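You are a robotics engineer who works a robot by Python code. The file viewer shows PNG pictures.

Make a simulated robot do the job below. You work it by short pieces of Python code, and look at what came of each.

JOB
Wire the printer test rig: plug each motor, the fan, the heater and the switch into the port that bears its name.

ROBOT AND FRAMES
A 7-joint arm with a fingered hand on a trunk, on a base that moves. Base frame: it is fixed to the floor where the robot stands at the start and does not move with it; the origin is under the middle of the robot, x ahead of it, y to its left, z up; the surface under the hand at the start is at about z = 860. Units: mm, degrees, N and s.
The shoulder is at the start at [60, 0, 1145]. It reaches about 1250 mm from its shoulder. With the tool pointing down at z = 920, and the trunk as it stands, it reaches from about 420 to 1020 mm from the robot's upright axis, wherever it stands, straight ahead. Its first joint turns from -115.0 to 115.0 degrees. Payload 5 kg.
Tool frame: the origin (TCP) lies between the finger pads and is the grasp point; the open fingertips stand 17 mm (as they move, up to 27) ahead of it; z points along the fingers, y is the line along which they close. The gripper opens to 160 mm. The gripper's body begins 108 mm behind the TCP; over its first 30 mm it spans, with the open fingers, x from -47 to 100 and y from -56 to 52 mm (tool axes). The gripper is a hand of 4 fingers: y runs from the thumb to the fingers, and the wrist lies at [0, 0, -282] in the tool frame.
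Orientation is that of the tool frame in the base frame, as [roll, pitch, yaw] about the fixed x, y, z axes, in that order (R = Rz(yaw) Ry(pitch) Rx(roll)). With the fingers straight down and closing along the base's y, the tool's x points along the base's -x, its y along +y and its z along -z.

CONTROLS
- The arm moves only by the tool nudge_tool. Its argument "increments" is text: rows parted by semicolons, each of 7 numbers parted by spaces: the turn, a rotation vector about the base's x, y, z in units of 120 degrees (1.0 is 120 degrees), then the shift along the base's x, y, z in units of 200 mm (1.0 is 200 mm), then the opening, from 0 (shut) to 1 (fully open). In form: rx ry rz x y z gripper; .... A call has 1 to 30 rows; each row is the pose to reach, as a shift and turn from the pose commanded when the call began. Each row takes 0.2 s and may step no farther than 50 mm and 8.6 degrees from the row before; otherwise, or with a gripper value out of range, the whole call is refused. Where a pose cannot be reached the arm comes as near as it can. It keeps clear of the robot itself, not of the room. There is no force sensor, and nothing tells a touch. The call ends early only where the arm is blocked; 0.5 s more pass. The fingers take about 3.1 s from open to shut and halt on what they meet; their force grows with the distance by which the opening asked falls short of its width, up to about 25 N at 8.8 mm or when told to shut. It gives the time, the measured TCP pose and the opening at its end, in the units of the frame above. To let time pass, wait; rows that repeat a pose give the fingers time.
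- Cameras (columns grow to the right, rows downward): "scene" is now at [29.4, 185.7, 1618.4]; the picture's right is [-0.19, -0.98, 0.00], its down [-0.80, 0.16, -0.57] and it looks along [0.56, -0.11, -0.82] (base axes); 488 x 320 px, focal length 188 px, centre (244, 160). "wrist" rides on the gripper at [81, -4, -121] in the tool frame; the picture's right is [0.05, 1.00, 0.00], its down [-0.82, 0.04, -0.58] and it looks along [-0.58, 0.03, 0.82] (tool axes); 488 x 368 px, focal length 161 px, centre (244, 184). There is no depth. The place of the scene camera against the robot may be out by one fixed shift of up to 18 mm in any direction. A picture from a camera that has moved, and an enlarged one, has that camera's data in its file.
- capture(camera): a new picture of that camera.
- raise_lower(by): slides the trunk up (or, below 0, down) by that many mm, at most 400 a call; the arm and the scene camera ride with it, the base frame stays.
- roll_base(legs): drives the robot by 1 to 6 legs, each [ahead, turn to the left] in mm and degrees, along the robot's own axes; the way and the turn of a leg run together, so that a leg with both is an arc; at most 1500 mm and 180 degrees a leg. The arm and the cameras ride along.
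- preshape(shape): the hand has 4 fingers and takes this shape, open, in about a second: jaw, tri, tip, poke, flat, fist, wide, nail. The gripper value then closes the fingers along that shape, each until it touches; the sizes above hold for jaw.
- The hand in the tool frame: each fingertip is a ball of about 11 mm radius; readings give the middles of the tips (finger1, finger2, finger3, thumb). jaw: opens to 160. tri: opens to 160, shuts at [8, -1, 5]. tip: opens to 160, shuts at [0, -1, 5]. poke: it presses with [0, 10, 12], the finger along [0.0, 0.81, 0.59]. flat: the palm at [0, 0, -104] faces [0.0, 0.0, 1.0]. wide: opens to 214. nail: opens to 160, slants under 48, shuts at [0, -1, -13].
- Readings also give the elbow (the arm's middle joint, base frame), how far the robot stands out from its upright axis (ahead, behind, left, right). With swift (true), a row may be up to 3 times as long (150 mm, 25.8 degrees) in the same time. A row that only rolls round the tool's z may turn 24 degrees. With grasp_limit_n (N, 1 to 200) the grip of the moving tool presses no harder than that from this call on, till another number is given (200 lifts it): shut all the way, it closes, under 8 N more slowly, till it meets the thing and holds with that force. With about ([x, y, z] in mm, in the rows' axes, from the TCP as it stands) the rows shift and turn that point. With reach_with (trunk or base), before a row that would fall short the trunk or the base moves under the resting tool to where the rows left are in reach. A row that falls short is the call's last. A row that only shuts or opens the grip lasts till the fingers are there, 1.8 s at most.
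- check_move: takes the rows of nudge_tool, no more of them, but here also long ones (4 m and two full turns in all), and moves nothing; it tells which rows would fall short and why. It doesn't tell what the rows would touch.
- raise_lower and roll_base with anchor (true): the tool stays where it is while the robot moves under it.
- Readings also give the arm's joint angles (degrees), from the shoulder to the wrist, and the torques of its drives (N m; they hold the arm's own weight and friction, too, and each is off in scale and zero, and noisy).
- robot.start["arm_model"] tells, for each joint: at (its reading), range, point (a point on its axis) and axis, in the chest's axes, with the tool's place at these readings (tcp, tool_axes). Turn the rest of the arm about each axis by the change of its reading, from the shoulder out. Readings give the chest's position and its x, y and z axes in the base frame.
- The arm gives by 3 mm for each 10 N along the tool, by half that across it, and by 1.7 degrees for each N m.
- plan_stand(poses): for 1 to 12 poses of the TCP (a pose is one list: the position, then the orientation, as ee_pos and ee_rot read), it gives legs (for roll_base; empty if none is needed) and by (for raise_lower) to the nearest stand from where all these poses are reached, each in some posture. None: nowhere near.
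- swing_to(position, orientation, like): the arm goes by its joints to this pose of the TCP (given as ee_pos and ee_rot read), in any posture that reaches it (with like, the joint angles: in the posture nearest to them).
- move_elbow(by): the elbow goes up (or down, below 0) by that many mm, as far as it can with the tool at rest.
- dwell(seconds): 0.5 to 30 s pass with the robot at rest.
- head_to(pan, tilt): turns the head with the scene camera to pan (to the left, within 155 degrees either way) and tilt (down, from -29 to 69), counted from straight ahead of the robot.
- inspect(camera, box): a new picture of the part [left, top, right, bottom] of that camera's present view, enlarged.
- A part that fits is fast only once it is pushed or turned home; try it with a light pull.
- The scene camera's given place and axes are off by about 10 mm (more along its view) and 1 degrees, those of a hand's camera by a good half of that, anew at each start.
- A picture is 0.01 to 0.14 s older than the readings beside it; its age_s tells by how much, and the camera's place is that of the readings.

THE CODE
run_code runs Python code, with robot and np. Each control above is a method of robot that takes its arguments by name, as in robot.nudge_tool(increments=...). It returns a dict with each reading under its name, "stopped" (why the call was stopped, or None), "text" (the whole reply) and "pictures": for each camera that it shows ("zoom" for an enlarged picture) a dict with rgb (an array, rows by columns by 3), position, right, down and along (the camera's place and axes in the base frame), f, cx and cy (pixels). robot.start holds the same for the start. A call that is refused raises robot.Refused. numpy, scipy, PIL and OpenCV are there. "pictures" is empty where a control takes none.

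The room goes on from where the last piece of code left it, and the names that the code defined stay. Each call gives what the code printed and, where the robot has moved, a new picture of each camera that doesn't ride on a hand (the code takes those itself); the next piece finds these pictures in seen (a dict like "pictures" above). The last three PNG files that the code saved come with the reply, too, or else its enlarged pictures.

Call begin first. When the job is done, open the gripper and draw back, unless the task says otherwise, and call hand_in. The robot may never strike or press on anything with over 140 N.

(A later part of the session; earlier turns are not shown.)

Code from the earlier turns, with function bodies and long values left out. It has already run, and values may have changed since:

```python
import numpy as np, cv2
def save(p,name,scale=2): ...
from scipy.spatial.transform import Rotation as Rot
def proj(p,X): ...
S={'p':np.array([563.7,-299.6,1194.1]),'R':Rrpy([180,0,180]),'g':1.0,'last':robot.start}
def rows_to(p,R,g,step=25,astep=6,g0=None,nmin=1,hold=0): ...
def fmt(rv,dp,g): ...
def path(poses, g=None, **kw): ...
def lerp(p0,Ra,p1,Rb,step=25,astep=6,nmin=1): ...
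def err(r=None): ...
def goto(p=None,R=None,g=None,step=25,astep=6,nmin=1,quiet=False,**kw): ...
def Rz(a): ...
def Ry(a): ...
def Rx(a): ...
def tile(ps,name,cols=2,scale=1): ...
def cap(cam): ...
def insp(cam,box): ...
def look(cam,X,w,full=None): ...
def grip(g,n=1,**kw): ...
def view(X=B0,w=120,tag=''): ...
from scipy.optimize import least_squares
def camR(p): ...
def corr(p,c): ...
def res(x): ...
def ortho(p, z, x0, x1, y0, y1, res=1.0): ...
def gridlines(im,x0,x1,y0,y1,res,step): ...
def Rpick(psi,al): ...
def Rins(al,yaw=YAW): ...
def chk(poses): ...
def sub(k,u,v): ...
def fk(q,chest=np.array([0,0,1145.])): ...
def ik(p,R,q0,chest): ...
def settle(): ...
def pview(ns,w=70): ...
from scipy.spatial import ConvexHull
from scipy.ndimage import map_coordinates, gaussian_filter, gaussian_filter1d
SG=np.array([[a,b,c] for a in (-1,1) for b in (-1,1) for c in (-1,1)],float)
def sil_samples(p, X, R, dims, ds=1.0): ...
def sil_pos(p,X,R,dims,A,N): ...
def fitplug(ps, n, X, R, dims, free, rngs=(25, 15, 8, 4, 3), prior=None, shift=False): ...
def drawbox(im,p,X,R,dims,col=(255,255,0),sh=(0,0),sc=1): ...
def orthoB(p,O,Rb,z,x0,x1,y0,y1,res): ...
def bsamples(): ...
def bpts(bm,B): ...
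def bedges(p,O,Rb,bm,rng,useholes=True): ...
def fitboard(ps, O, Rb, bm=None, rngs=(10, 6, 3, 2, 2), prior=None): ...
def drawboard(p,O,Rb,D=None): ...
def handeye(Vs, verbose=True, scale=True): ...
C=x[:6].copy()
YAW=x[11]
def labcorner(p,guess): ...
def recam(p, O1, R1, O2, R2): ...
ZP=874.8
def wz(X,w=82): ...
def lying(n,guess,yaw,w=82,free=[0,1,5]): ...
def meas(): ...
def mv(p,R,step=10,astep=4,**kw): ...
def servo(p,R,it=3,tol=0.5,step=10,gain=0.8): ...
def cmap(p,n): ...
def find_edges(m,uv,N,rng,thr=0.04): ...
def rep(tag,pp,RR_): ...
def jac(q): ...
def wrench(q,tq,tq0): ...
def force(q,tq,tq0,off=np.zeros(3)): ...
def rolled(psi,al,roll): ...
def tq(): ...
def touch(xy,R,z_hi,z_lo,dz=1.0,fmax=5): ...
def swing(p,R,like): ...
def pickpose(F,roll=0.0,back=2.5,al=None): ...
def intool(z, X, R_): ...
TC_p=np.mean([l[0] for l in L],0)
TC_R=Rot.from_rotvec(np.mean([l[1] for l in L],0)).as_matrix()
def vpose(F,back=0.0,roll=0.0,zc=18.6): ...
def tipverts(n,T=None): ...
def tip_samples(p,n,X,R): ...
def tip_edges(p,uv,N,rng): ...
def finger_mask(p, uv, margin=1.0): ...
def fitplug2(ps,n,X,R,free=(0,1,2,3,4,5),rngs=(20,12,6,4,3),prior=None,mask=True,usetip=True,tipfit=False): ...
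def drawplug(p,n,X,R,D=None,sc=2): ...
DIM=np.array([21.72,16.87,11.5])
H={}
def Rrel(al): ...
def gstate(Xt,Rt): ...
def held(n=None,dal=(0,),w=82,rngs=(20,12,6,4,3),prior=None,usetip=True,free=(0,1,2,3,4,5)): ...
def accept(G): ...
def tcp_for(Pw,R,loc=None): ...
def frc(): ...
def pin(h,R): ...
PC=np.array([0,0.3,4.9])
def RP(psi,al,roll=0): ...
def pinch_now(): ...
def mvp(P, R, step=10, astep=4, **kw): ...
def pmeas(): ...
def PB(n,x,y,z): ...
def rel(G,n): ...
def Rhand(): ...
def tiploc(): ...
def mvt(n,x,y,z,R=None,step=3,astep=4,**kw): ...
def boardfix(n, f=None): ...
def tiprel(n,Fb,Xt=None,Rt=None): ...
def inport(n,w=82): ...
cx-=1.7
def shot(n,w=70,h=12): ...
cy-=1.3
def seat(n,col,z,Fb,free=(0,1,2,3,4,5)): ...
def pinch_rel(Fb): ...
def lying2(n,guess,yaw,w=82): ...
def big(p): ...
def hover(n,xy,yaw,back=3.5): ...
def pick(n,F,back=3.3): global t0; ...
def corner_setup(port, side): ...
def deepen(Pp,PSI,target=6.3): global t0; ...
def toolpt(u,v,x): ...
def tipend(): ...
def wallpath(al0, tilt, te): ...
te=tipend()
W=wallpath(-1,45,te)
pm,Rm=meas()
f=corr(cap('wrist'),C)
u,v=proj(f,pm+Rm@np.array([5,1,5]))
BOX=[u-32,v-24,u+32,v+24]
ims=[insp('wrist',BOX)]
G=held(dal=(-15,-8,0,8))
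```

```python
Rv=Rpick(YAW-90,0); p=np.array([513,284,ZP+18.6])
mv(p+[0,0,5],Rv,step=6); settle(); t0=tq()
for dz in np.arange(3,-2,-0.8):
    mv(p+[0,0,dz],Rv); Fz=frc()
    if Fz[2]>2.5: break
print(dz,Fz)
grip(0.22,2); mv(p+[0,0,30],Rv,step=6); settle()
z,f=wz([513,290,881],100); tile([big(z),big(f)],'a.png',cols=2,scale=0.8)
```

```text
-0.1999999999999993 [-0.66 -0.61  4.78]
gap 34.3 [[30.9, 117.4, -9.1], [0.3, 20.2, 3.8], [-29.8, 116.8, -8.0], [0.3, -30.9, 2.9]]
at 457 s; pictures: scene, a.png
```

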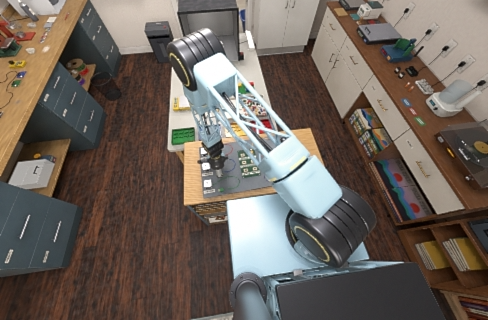

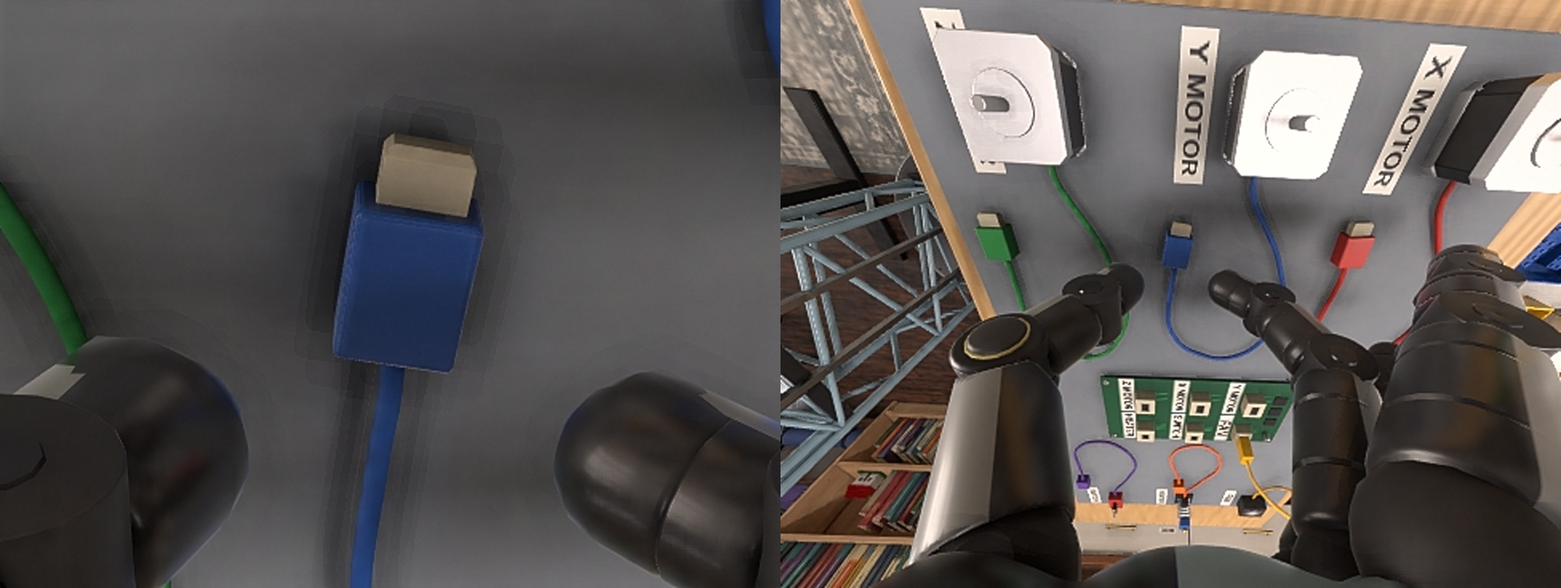

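```python
F=lying2('blue',[512,293,ZP+5.78],YAW+86)
F,G=pick('blue',F,back=1.0); accept(G)
tile([F['im'],G['im']],'a.png',cols=2,scale=0.8)
```

```text
blue [514.83 292.53 880.58] yaw 85.9 rms 0.26 n 119 in tool [ 5.96  1.87 42.  ]
blue [514.48 291.08 880.58] yaw 85.9 rms 0.70 n 127 in tool [-2.36  0.85 19.56]
gap 22.4 [[29.8, 123.8, -12.9], [-0.1, 22.5, 5.8], [-31.3, 124.4, -15.3], [-0.1, -25.5, 4.2]]
touch -1.2 [-0.81  1.36  0.  ] [-0.35 -0.93  4.33]
blue [514.49 290.33 880.58] yaw 86.2 rms 0.52 n 128 in tool [ 0.86  1.   14.71]
gap 12.1 [[29.8, 118.9, -9.9], [0.1, 15.8, 5.6], [-30.4, 121.2, -11.3], [-0.3, -21.0, 3.8]]
[[29.9, 99.9, 2.1], [0.1, 15.8, 5.6], [-29.8, 100.8, 2.0], [-0.5, -19.2, 4.0]]
alpha -0.2 roll -1.4 skew 0.7 | finger(t,w,n) [ -1.3 -15.3   7.4] thumb [-0.9 19.6 10.2] gap 11.1 rms 0.23 n 80
at 468 s; pictures: scene, a.png
```

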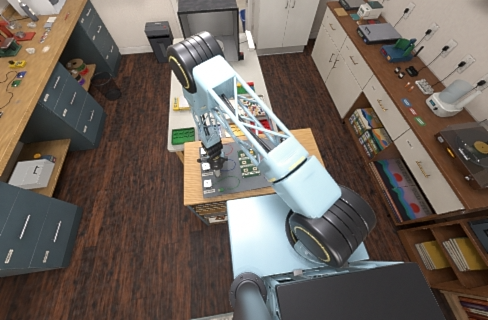

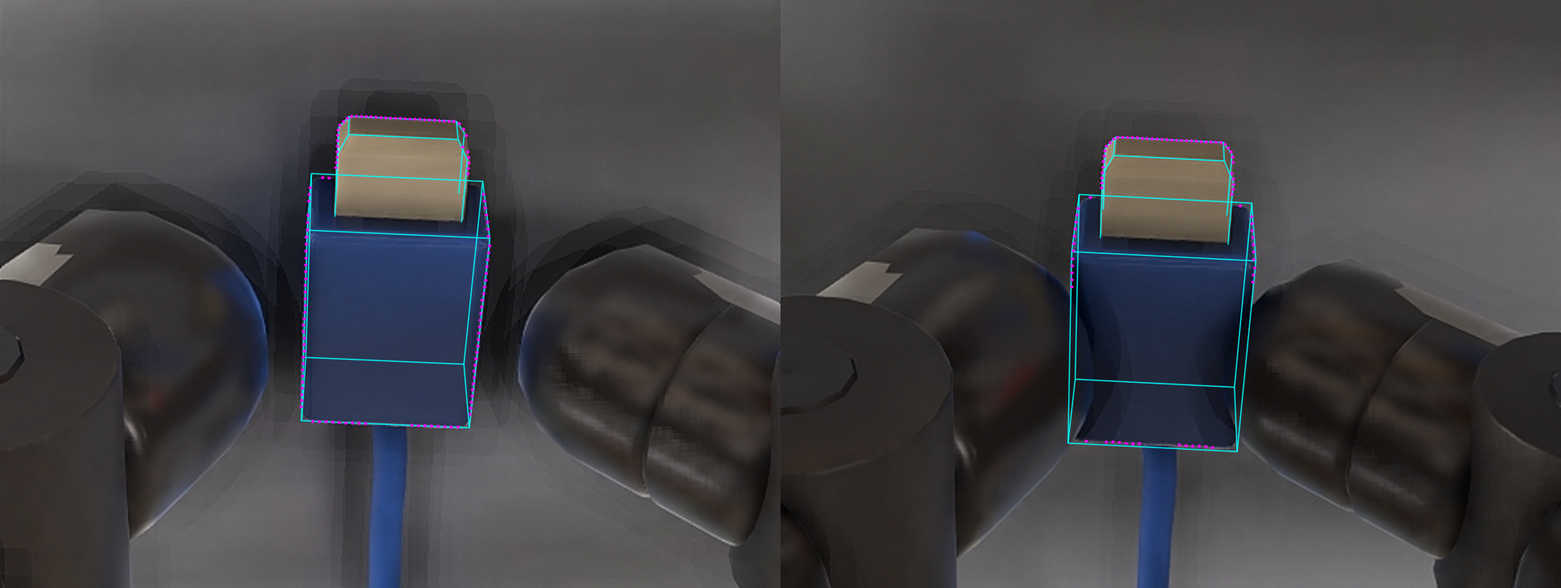

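```python
PSI,tdir,corner,Pp=corner_setup('X',1)
mvp(pinch_now()+[0,0,12],RP(YAW-90,0),step=8)
mvp(Pp+[0,0,32],RP(PSI,0),step=14,astep=5); mvp(Pp+[0,0,20],RP(PSI,0),step=6); settle()
G=held(); accept(G); d_=G['R'].T@(G['X']-corner); print('plug-corner in plug axes',d_); ims=[G['im']]
Pp=Pp-0.6*d_[1]*G['R'][:,1]*[1,1,0]
H['Xt']=PC+Rrel(0)@[1.5,-1,-0.5]; H['Rt']=Rrel(0)@Rx(3.3)
G=deepen(Pp,PSI,target=6.8)
tile(ims+[G['im']],'a.png',cols=2,scale=0.8)
```

```text
alpha 0.4 roll -1.6 skew 0.9 | finger(t,w,n) [ -1.4 -15.3   7.4] thumb [-0.8 19.7 10.3] gap 11.1 rms 0.16 n 83
plug-corner in plug axes [-1.94 -2.   11.14]
[[15.   14.   13.   12.   11.   10.    9.    8.    7.    6.    5.    4.    3.    2.  ]
 [14.66 14.76 13.66 13.36 13.46 13.36 13.36 11.96  9.97  9.56  8.56  8.06  7.76  5.96]
 [ 0.44 -0.37  1.67  3.25  5.07  7.72  7.32 10.48 10.42  9.66 10.29 10.33 10.58 10.8 ]
 [11.1  11.1  11.1  11.1  11.4  11.5  11.6  12.1  12.2  12.2  12.2  12.2  12.2  12.2 ]]
alpha 0.1 roll 3.1 skew 0.8 | finger(t,w,n) [ -1.4 -15.7   0.4] thumb [-0.9 20.7  0.4] gap 12.2 rms 0.28 n 90
at 480 s; pictures: scene, a.png
```

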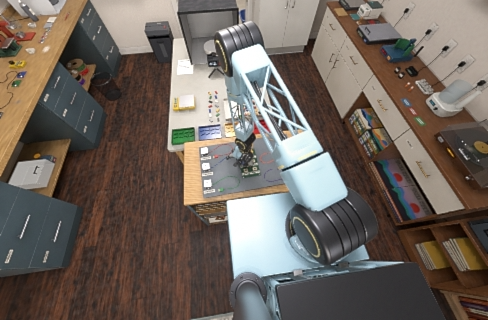

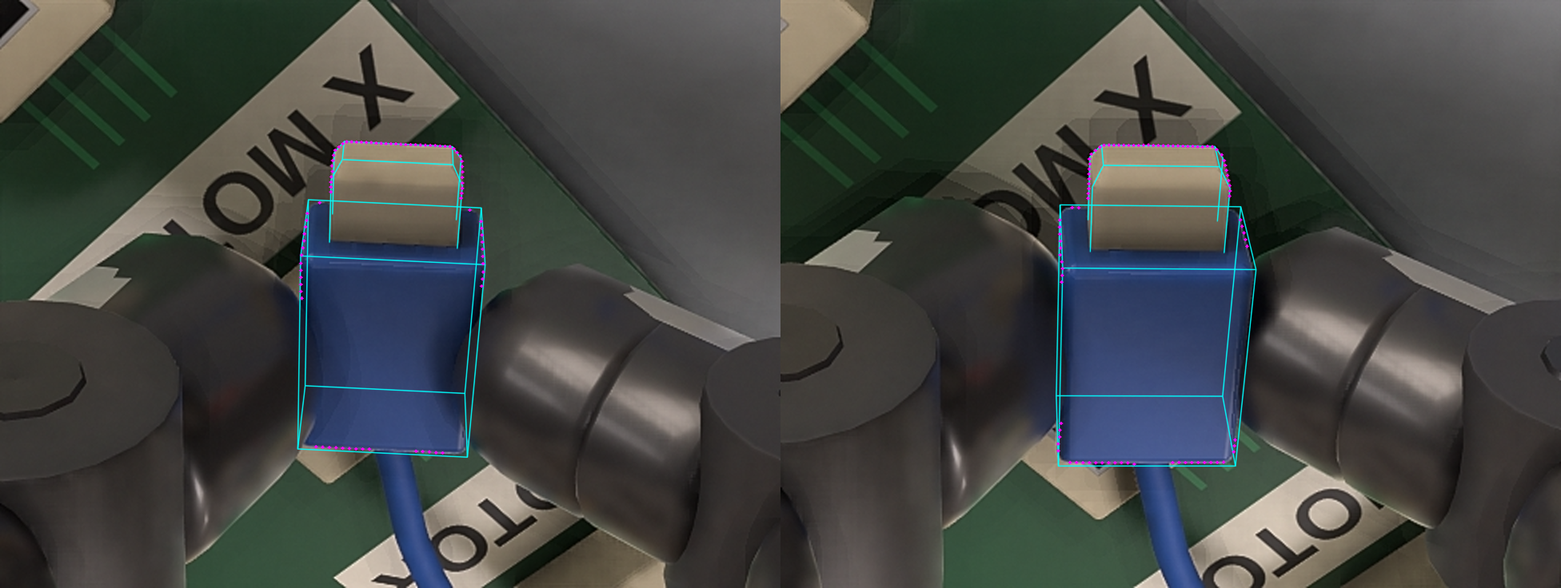

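```python
accept(G); ims=[]
for al,ro in ((12,0),(22,1),(32,2)):
    mvp(Pp+[0,0,5.0],RP(PSI,al,ro),astep=2.5); print(al,pmeas()-Pp,S['last']['finger_gap']); ims.append(insp('wrist',BOX))
mvp(Pp+[0,0,32],RP(PSI,32),step=5); settle(); ims.append(insp('wrist',BOX))
G=held(dal=(20,25,30)); accept(G)
mvp(PB('X',15,5,40),RP(YAW-15,0),step=8,astep=5); settle(); ims.append(insp('wrist',BOX))
G=held(); accept(G)
mvp(PB('X',28,0,32),RP(YAW,-35),step=8,astep=5); settle(); ims.append(insp('wrist',BOX))
G=held(); rel(G,'X')
tile(ims,'a.png',cols=3,scale=1.1); save({'rgb':G['im']},'b.png',0.8)
```

```text
12 [0.7  1.58 5.67] 10.5
22 [0.17 0.52 5.94] 10.5
32 [0.45 2.18 5.34] 10.1
alpha 16.1 roll 5.7 skew 3.3 | finger(t,w,n) [ -2.3 -13.5  -1.5] thumb [-1.1 17.8 -2.7] gap 10.0 rms 0.17 n 82
alpha 14.8 roll 5.1 skew 3.3 | finger(t,w,n) [ -2.5 -13.5  -1.7] thumb [-1.2 17.9 -2.6] gap 10.0 rms 0.17 n 80
alpha -1.1 roll 5.7 skew 1.5 | finger(t,w,n) [ -4.8 -14.1  -3.3] thumb [-4.  17.3 -4.4] gap 10.0 rms 0.31 n 64
  tip end [ 7.81 -3.26 22.97] lean x -56.0 y -1.7 yaw -0.0 pinch [28.49 -1.36 31.84]
at 493 s; pictures: scene, a.png, b.png
```

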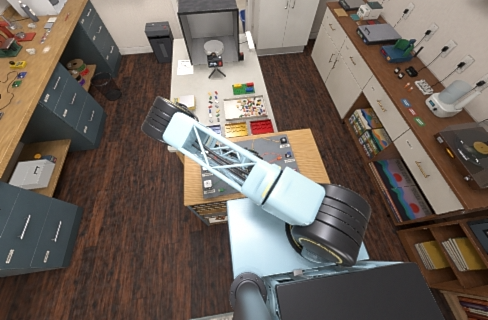

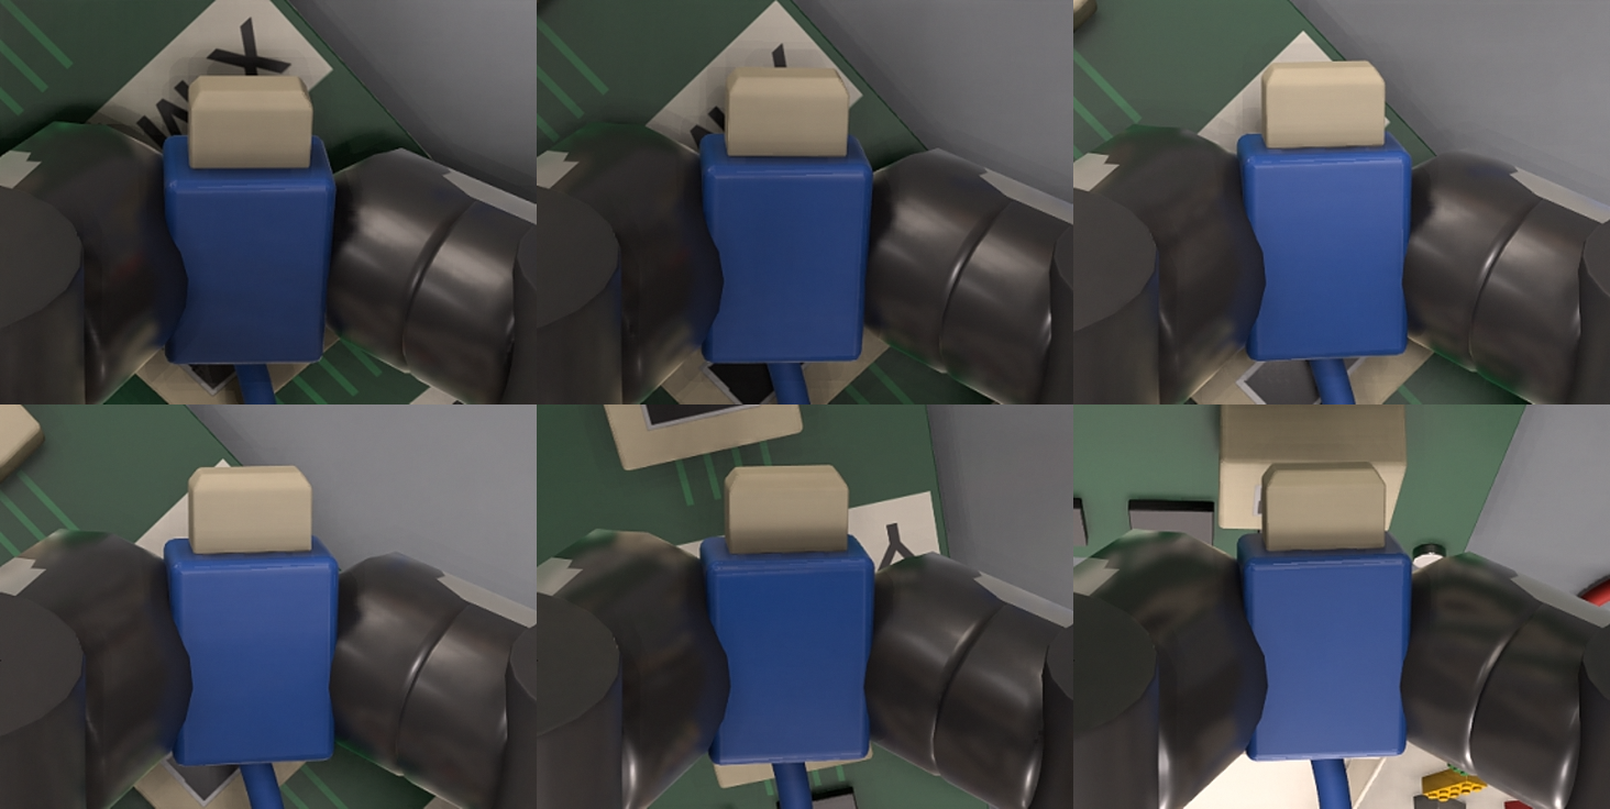

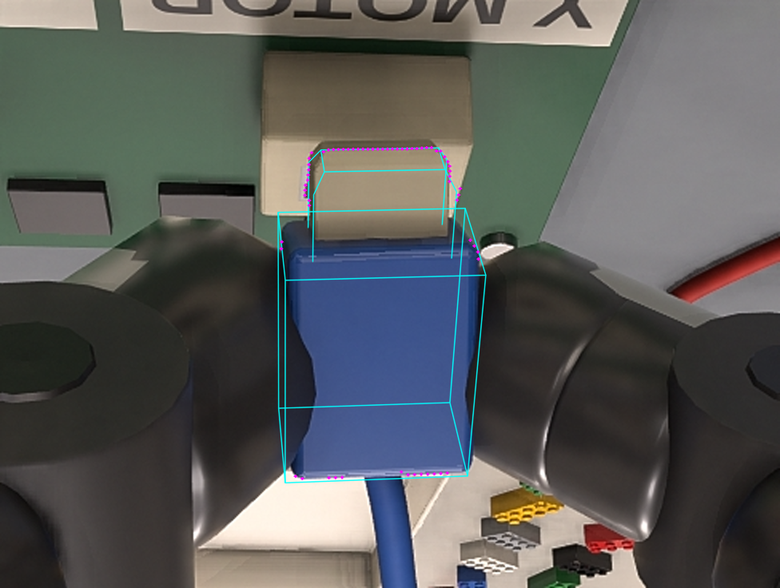

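```python
def root_samples(p,n,X,R):
    if (p['position']-X)@R[:,0]<DIM[0]/2+8: return np.zeros((0,12)),np.zeros((0,2))
    Vv=tipverts(n); uv=proj(p,X+Vv@R.T); hv=ConvexHull(uv).vertices
    bh=ConvexHull(proj(p,X+(SG*DIM/2)@R.T)); A=[];N=[]
    for i,j in zip(hv,np.roll(hv,-1)):
        e=uv[j]-uv[i]; l=np.linalg.norm(e)
        if l<5: continue
        nrm=np.array([e[1],-e[0]])/l; k=max(1,int(l/3))
        for s_ in (np.arange(k)+0.5)/k:
            q=uv[i]+e*s_
            if (bh.equations[:,:2]@q+bh.equations[:,2]).max()>-5: continue
            a=np.zeros(12);a[i]=1-s_;a[j]=s_; A.append(a);N.append(nrm)
    return np.array(A).reshape(-1,12),np.array(N).reshape(-1,2)
def tip_edges(p,uv,N,rng):
    im=p['rgb'].astype(float); ts=np.arange(-rng-4,rng+4.01,0.5)
    Q=uv[:,None,:]+N[:,None,:]*ts[None,:,None]-0.5
    ch=np.array([map_coordinates(im[...,c_],[Q[...,1],Q[...,0]],order=1,mode='nearest') for c_ in range(3)])
    g=np.linalg.norm(gaussian_filter1d(ch,1.8,axis=2,order=1),axis=0)*2
    def isb(k):
        R_,G_,B_=np.roll(ch,k,2)+1e-3
        return (B_/R_>0.55)&(B_/R_<0.89)&(G_/R_>0.78)&(G_/R_<1.02)&(R_>30)
    gg=np.where(isb(5)&~isb(-6)&~isb(-8),g,0); i=gg[:,8:-8].argmax(1)+8; ii=np.arange(len(uv))
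    y0,y1,y2=g[ii,i-1],g[ii,i],g[ii,i+1]; dd=np.clip(0.5*(y0-y2)/(y0-2*y1+y2-1e-9),-1,1)
    ok=(gg[ii,i]>3)
    dd=np.where((y1>=y0)&(y1>=y2),dd,0)
    return uv+N*(ts[i]+dd*0.5)[:,None],ok
def fitplug2(ps,n,X,R,free=(0,1,2,3,4,5),rngs=(20,12,6,4,3),prior=None,mask=True,usetip=True):
    ms=[cmap(p,n) for p in ps]; X=np.array(X,float); free=list(free); TV=tipverts(n)
    for rng in rngs:
        D=[]
        for p,m in zip(ps,ms):
            A,N=sil_samples(p,X,R,DIM); uv=sil_pos(p,X,R,DIM,A,N); E,ok=find_edges(m,uv,N,rng)
            if mask: ok&=~finger_mask(p,E)
            th=ConvexHull(proj(p,X+TV@R.T))
            if (p['position']-X)@R[:,0]>DIM[0]/2+8: ok&=(uv@th.equations[:,:2].T+th.equations[:,2]).max(1)>4
            A2,N2=tip_samples(p,n,X,R)
            if len(A2) and usetip:
                E2,ok2=tip_edges(p,proj(p,X+A2@TV@R.T),N2,rng)
                if mask: ok2&=~finger_mask(p,E2)
            else: E2,ok2=np.zeros((len(A2),2)),np.zeros(len(A2),bool)
            A2,N2,E2=A2[ok2],N2[ok2],E2[ok2]
            A3,N3=root_samples(p,n,X,R)
            if len(A3):
                E3,ok3=find_edges(m,proj(p,X+A3@TV@R.T),-N3,rng); A2,N2,E2=np.r_[A2,A3[ok3]],np.r_[N2,N3[ok3]],np.r_[E2,E3[ok3]]
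            D.append((A[ok],N[ok],E[ok],A2,N2,E2))
        def un(x):
            v=np.zeros(6);v[free]=x
            return X+R@v[:3],R@Rot.from_rotvec(v[3:6],degrees=True).as_matrix()
        def fe(x):
            X2,R2=un(x); o=[]
            for p,(A,N,E,A2,N2,E2) in zip(ps,D):
                o.append(((sil_pos(p,X2,R2,DIM,A,N)-E)*N).sum(1)); o.append(((proj(p,X2+A2@TV@R2.T)-E2)*N2).sum(1))
            return np.concatenate(o)
        x=np.zeros(len(free)); sc=max(0.6,rng/6)
        for it in range(4):
            e=fe(x); w=1/np.sqrt(1+(e/(sc*(3 if it==0 else 1)))**2)
            def f(x):
                o=[fe(x)*w,0.01*x]
                if prior is not None: o.append(prior(*un(x))*max(1,sc))
                return np.concatenate(o)
            x=least_squares(f,x,max_nfev=8).x
        e=fe(x); X,R=un(x)
    return dict(X=X,R=R,dims=DIM,rms=np.median(np.abs(e))*1.48,n=len(e),D=D,inl=int((np.abs(e)<0.8).sum()))
def held(n=None,dal=(0,),rngs=(12,6,4,3),usetip=True,free=(0,1,2,3,4,5),z=None,f=None):
    n=n or H['n']
    if z is None:
        f=corr(cap('wrist'),C); z=corr(insp('wrist',[209,141,291,203]),C); z['tips']=S['last']['fingertips']
    Rc=camR(z); best=None
    for da in dal:
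        Q=Ry(-da); Xt=PC+Q@(H['Xt']-PC); Rt=Q@H['Rt']
        X=z['position']+Rc@(TC_R.T@(Xt-TC_p)); R_=Rc@TC_R.T@Rt
        pr=lambda X2,R2:np.r_[0.5*(X2-X),Rot.from_matrix(R_.T@R2).as_rotvec(degrees=True)*[0.3,0.1,0.2]]
        for rg in (rngs,(25,)+tuple(rngs)):
            G=fitplug2([z],n,X,R_,rngs=rg,prior=pr,usetip=usetip,free=free); G['score']=G['inl']
            if best is None or G['score']>best['score']: best=G
    G=best; G['Xt'],G['Rt']=intool(z,G['X'],G['R']); G['z']=z; G['f']=f
    G['im']=drawplug(z,n,G['X'],G['R'],G['D'][0])
    print(gstate(G['Xt'],G['Rt']),'rms %.2f n %d inl %d'%(G['rms'],G['n'],G['inl']))
    return G
G=held(); accept(G); ims=[G['im']]
def alpha(): return np.degrees(np.arctan2(H['Rt'][2,0],H['Rt'][0,0]))
def wallpivot(port,tilt,over=1.0,y=0):
    global t0
    R=RP(YAW,-tilt); te=tipend(); W=wallpath(alpha(),tilt,te); print('te',te); print(W.T)
    y=y+te[1]
    mvp(PB(port,W[0,1]+2,y,30),R,step=6); mvp(PB(port,W[0,1]+2,y,W[0,2]),R,step=3); settle(); t0=tq()
    log=[]
    for phi,x_,z_ in list(W[1:])+[(0,W[-1,1]-over,W[-1,2])]:
        mvp(PB(port,x_,y,z_),R); log.append(frc())
    print(np.array(log).T); im=insp('wrist',BOX)
    mvp(PB(port,W[-1,1]+0.5,y,W[-1,2]),R); mvp(PB(port,W[-1,1]+0.5,y,34),R,step=4); settle()
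    return im
a0=alpha(); im=wallpivot('X',38)
G=held(dal=(52-a0-12,52-a0-6,52-a0)); rel(G,'X')
tile(ims+[big(im),G['im']],'a.png',cols=2,scale=0.8)
```

```text
alpha 9.4 roll 8.9 skew 0.8 | finger(t,w,n) [ -4.7 -14.6  -4.3] thumb [-4.5 16.6 -7.2] gap 10.0 rms 0.44 n 58 inl 42
te [23.48  1.12  5.53]
[[42.63 37.3  31.97 26.65 21.32 15.99 10.66  5.33  0.  ]
 [31.45 30.22 28.82 27.35 25.81 24.13 22.33 20.43 18.43]
 [ 8.68 10.62 12.43 12.28 13.82 15.22 16.45 17.51 18.38]]
[[-0.82  0.12  0.18 -0.01  0.2  -0.05  0.36  0.54  0.62]
 [ 0.16  0.04 -0.01  0.2  -0.07  0.01 -0.05  0.2   0.02]
 [ 1.18 -0.18 -0.46  0.36 -0.34  0.41 -0.29 -0.16 -0.89]]
alpha 38.1 roll 8.5 skew 3.8 | finger(t,w,n) [ -7.7 -14.7  -5. ] thumb [-6.9 16.5 -8. ] gap 10.0 rms 0.13 n 41 inl 32
  tip end [ 6.47 -0.41 11.53] lean x -13.9 y -1.9 yaw -5.4 pinch [18.42  1.82 35.59]
at 503 s; pictures: scene, a.png
```

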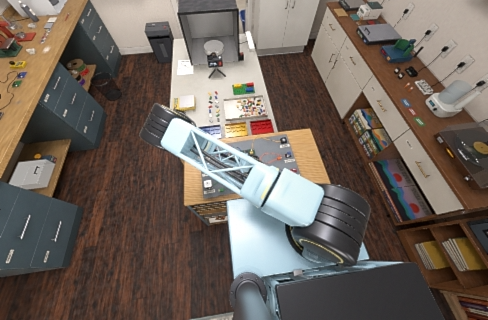

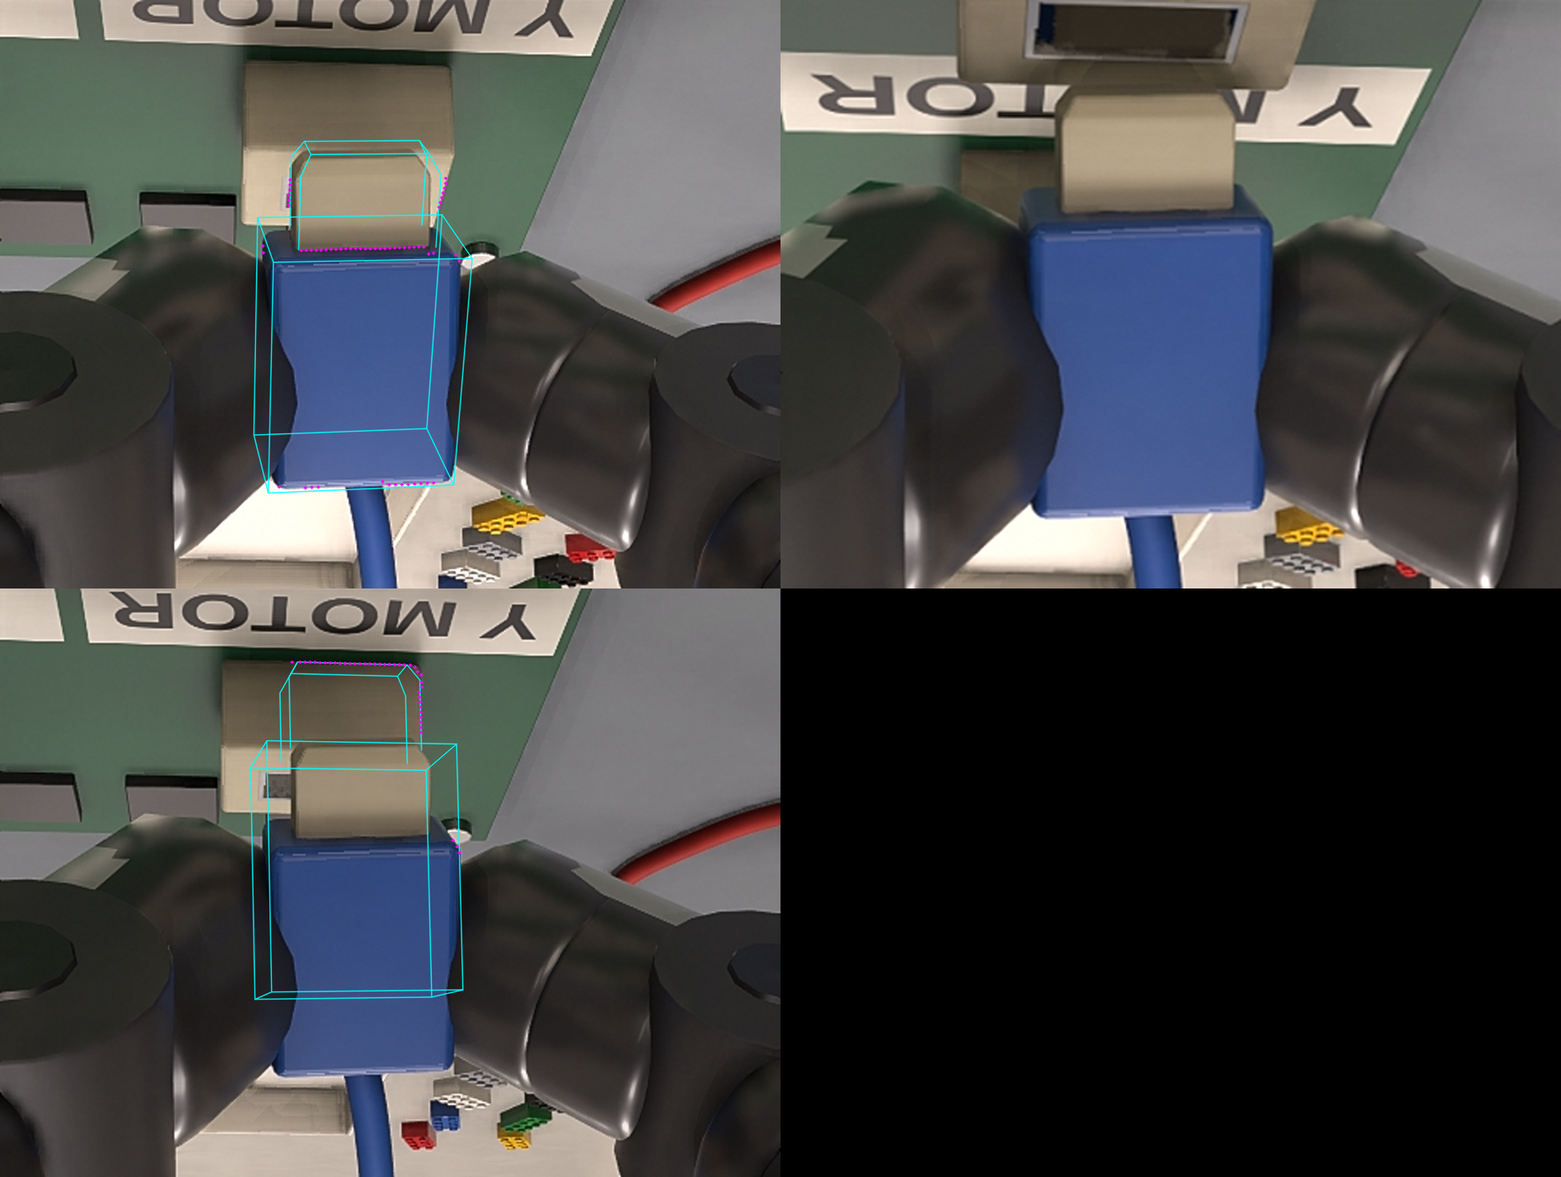

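```python
def setH(al,t=-2,n=0,w=1.0,roll=3.3,skew=1.5):
    H['Rt']=Rrel(al)@Rx(roll)@Rz(skew); H['Xt']=PC+H['Rt']@np.array([-t,w,-n])
setH(14,-1.9,-2.1,0.5,5,3)
mvp([535,185,928],RP(YAW,-15),step=10,astep=5); settle()
G=held(dal=(-3,0,3))
tile([G['im'],big(G['f'])],'a.png',cols=2,scale=0.8)
```

```text
alpha 16.4 roll 6.2 skew 2.5 | finger(t,w,n) [ -2.6 -13.6  -1.2] thumb [-1.8 17.8 -2.7] gap 10.0 rms 0.21 n 112 inl 99
at 505 s; pictures: scene, a.png
```

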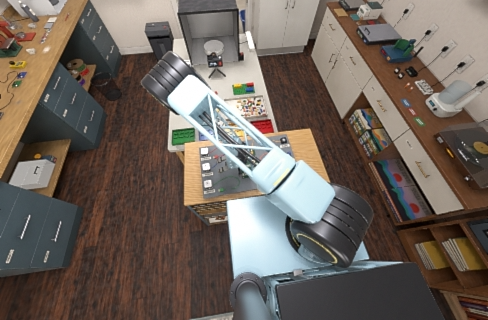

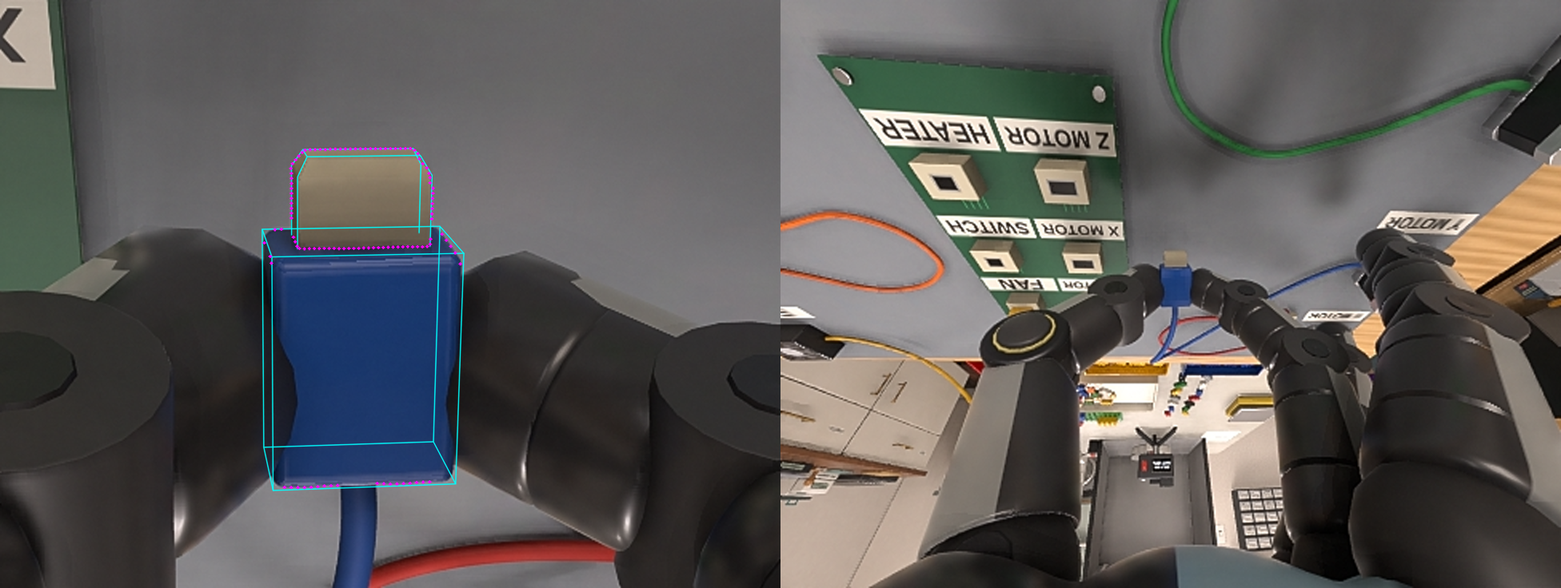

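```python
accept(G); a0=alpha()
mvp(PB('X',25,20,34),RP(YAW,-30),step=8,astep=5)
im=wallpivot('X',38,over=1.8)
mvp([540,185,928],RP(YAW,-20),step=10,astep=5); settle()
setH(48,-2,0,0.5,5,2.5)
G=held(dal=(-12,-6,0,6))
tile([big(im),G['im']],'a.png',cols=2,scale=0.8)
```

```text
te [21.11  0.04  1.83]
[[35.62 30.53 25.44 20.35 15.27 10.18  5.09  0.  ]
 [25.41 24.02 22.65 21.22 19.7  18.1  16.44 14.73]
 [11.43 12.74 12.09 13.15 14.08 14.87 15.52 16.01]]
[[ 0.59  1.44  1.29  2.04  1.26  1.59  1.63  0.27]
 [ 0.12  0.22  0.33  0.16 -0.18  0.08 -0.05  0.38]
 [ 0.23 -0.08 -0.33 -0.37 -0.4  -0.15 -1.12  1.04]]
alpha 50.6 roll 2.0 skew 5.0 | finger(t,w,n) [ -2.5 -12.5  -1.1] thumb [-1.4 17.9 -0.9] gap 10.0 rms 0.12 n 94 inl 83
at 521 s; pictures: scene, a.png
```

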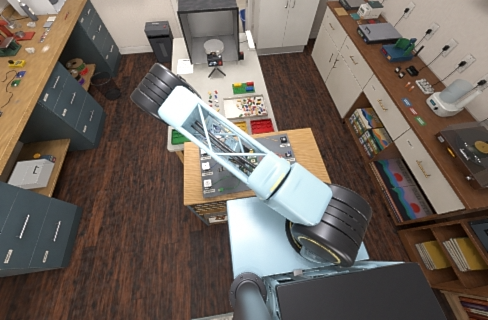

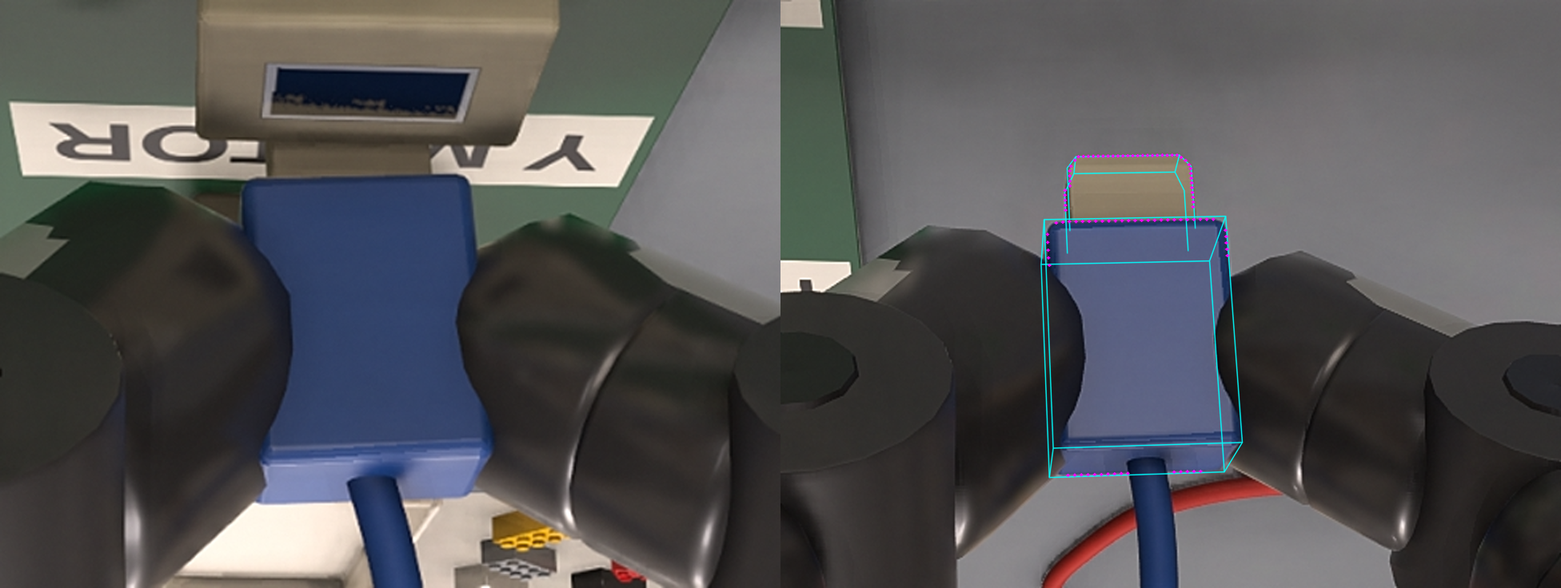

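```python
accept(G)
grip(0.03,2,grasp_limit_n=14); settle(); G=held(); accept(G)
r=robot.dwell(seconds=2); S['last']=r; G=held(); accept(G); ims=[G['im']]
def hover_port(n):
    global t0
    mvt(n,-12,8,22,step=10); mvt(n,0,0,16,step=6); mvt(n,0,0,7); settle(); t0=tq()
    G=held(); Fb=boardfix(n,G['f']); e=tiprel(n,Fb); e2=tiprel(n,Fb,G['Xt'],G['Rt']); return G,Fb,e,e2
G,Fb,e,e2=hover_port('Y'); print(S['last']['joint angles'])
tile(ims+[G['im'],big({'rgb':drawboard(Fb['ps'][0],Fb['O'],Fb['R'])}),big(G['f'])],'a.png',cols=2,scale=0.8)
```

```text
gap 8.6 [[29.8, 94.9, 3.3], [0.1, 11.8, 4.7], [-30.9, 96.1, 4.0], [0.0, -16.4, 3.0]]
alpha 50.4 roll -0.1 skew 3.0 | finger(t,w,n) [ -2.  -11.7  -1.5] thumb [-2.1 15.5 -0.2] gap 8.5 rms 0.19 n 84 inl 65
alpha 50.4 roll 0.3 skew 3.1 | finger(t,w,n) [ -2.1 -11.7  -1.4] thumb [-2.2 15.5 -0.3] gap 8.6 rms 0.24 n 85 inl 74
alpha 49.7 roll 2.4 skew 5.1 | finger(t,w,n) [ -2.6 -12.9  -1.1] thumb [-1.4 16.9 -1. ] gap 8.5 rms 0.23 n 80 inl 73
  tip vs hole [ 0.27 -0.28  7.19] lean x 0.1 y 0.2 yaw 0.1 | port shift [ 1.16 -0.39 -0.1 ] rms 0.28 n 117
  tip vs hole [-0.13 -0.51  7.29] lean x -0.5 y -1.8 yaw -1.9 | port shift [ 1.16 -0.39 -0.1 ] rms 0.28 n 117
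[-51.1, 85.4, -29.2, 123.0, -0.2, -56.3, -35.6]
at 529 s; pictures: scene, a.png
```

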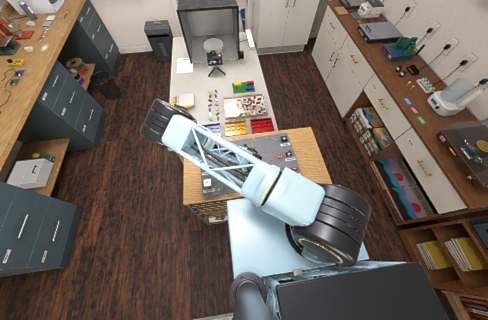

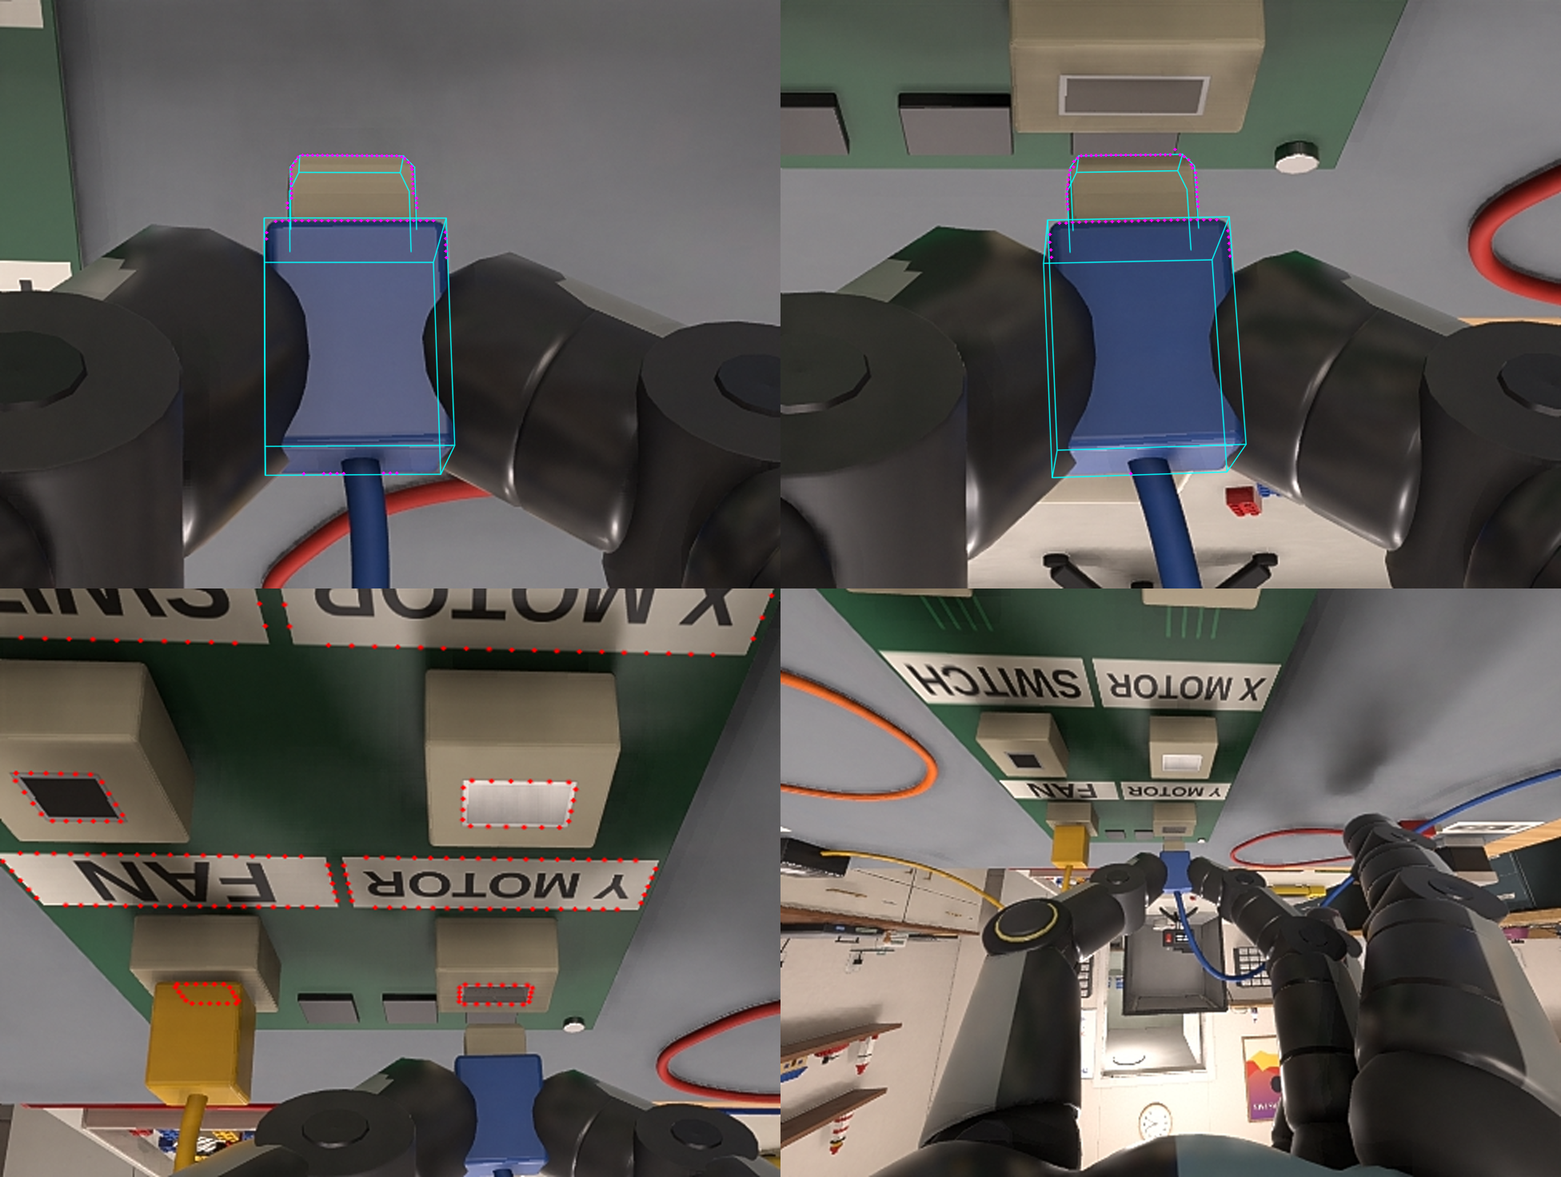

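```python
def blend(G,k=0.5):
    H['Xt']=H['Xt']*(1-k)+G['Xt']*k; H['Rt']=H['Rt']@Rot.from_rotvec(Rot.from_matrix(H['Rt'].T@G['Rt']).as_rotvec()*k).as_matrix()
def insert(n,zs,fmax=15,pre=True):
    global cx,cy,t0
    ims=[]
    if pre:
        cx,cy=0,0
        for k in range(2):
            mvt(n,cx,cy,2.5-k*0.7); settle(); Fb=boardfix(n); e=tiprel(n,Fb)
            cx-=0.7*(e[0]+0.2); cy-=0.7*e[1]
        t0=tq(); ims.append(shot(n,w=64,h=9))
    for z_ in zs:
        mvt(n,cx,cy,z_,step=1.5); print(z_,end=' '); ims.append(shot(n,w=64,h=9)); S['zc']=z_
        if frc()[2]>fmax: break
    return ims
blend(G)
ims=insert('Y',(0,-2,-4,-6,-8))
tile(ims,'a.png',cols=3,scale=1.1)
```

```text
tip vs hole [-0.08  0.18  2.91] lean x -0.1 y -0.1 yaw -0.1 | port shift [ 0.32  0.33 -1.15] rms 0.25 n 66
  tip vs hole [-0.13 -0.5   1.68] lean x -0.1 y 0.0 yaw 0.0 | port shift [ 0.08 -0.78  1.61] rms 0.30 n 49
F [ 0.18 -0.1  -0.04] gap 8.5 [  0.3  13.5   6.    0.3 -16.3   2.2]
0 F [-0.2  -0.07  0.72] gap 8.5 [  0.3  13.5   6.    0.3 -16.3   2.2]
-2 F [ 0.13 -0.19  2.63] gap 8.6 [  0.3  13.5   6.    0.3 -16.3   2.2]
-4 F [ 0.55 -0.37  5.37] gap 8.7 [  0.3  13.5   6.   -0.1 -15.6   2.6]
-6 F [ 0.55 -0.44  7.3 ] gap 8.9 [  0.3  13.5   6.   -0.1 -15.6   2.6]
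-8 F [0.01 0.92 9.55] gap 8.9 [  0.3  13.5   6.   -0.8 -16.1   3.2]
at 538 s; pictures: scene, a.png
```

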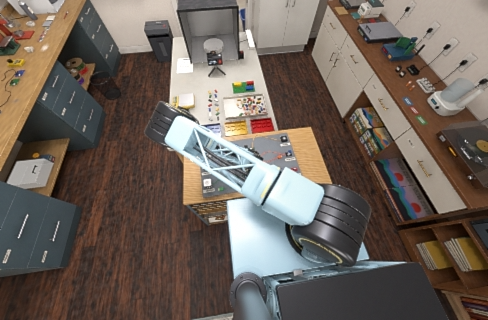

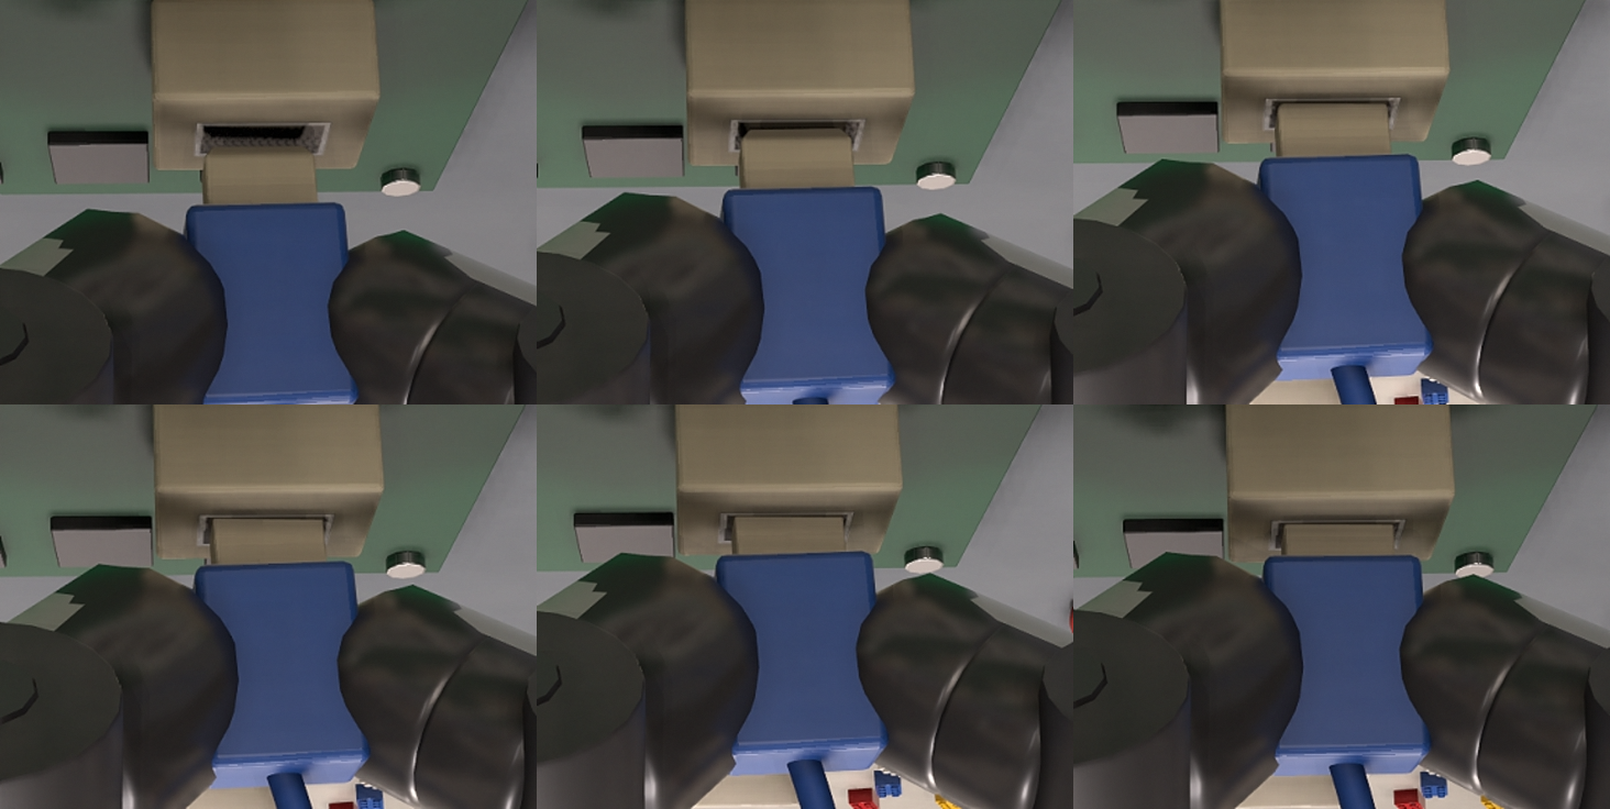

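```python
ims=insert('Y',(-9.5,-11,-12.5,-14,-15.5,-17),fmax=19,pre=False)
tile(ims,'a.png',cols=3,scale=1.1)
```

```text
-9.5 F [0.   0.17 8.47] gap 8.8 [ -0.4  13.2   5.5  -0.8 -16.1   3.2]
-11 F [ 0.48 -0.06  9.55] gap 8.9 [ -0.4  13.2   5.5  -0.8 -16.1   3.2]
-12.5 F [ 1.16  0.15 14.53] gap 9.2 [ -0.4  13.2   5.5  -0.8 -16.1   3.2]
-14 F [ 1.06  0.33 18.32] gap 9.7 [ -0.4  13.2   5.5  -0.8 -16.1   3.2]
-15.5 F [ 1.37  0.79 21.45] gap 9.8 [ -0.3  12.6   4.9  -0.8 -16.1   3.2]
at 543 s; pictures: scene, a.png
```

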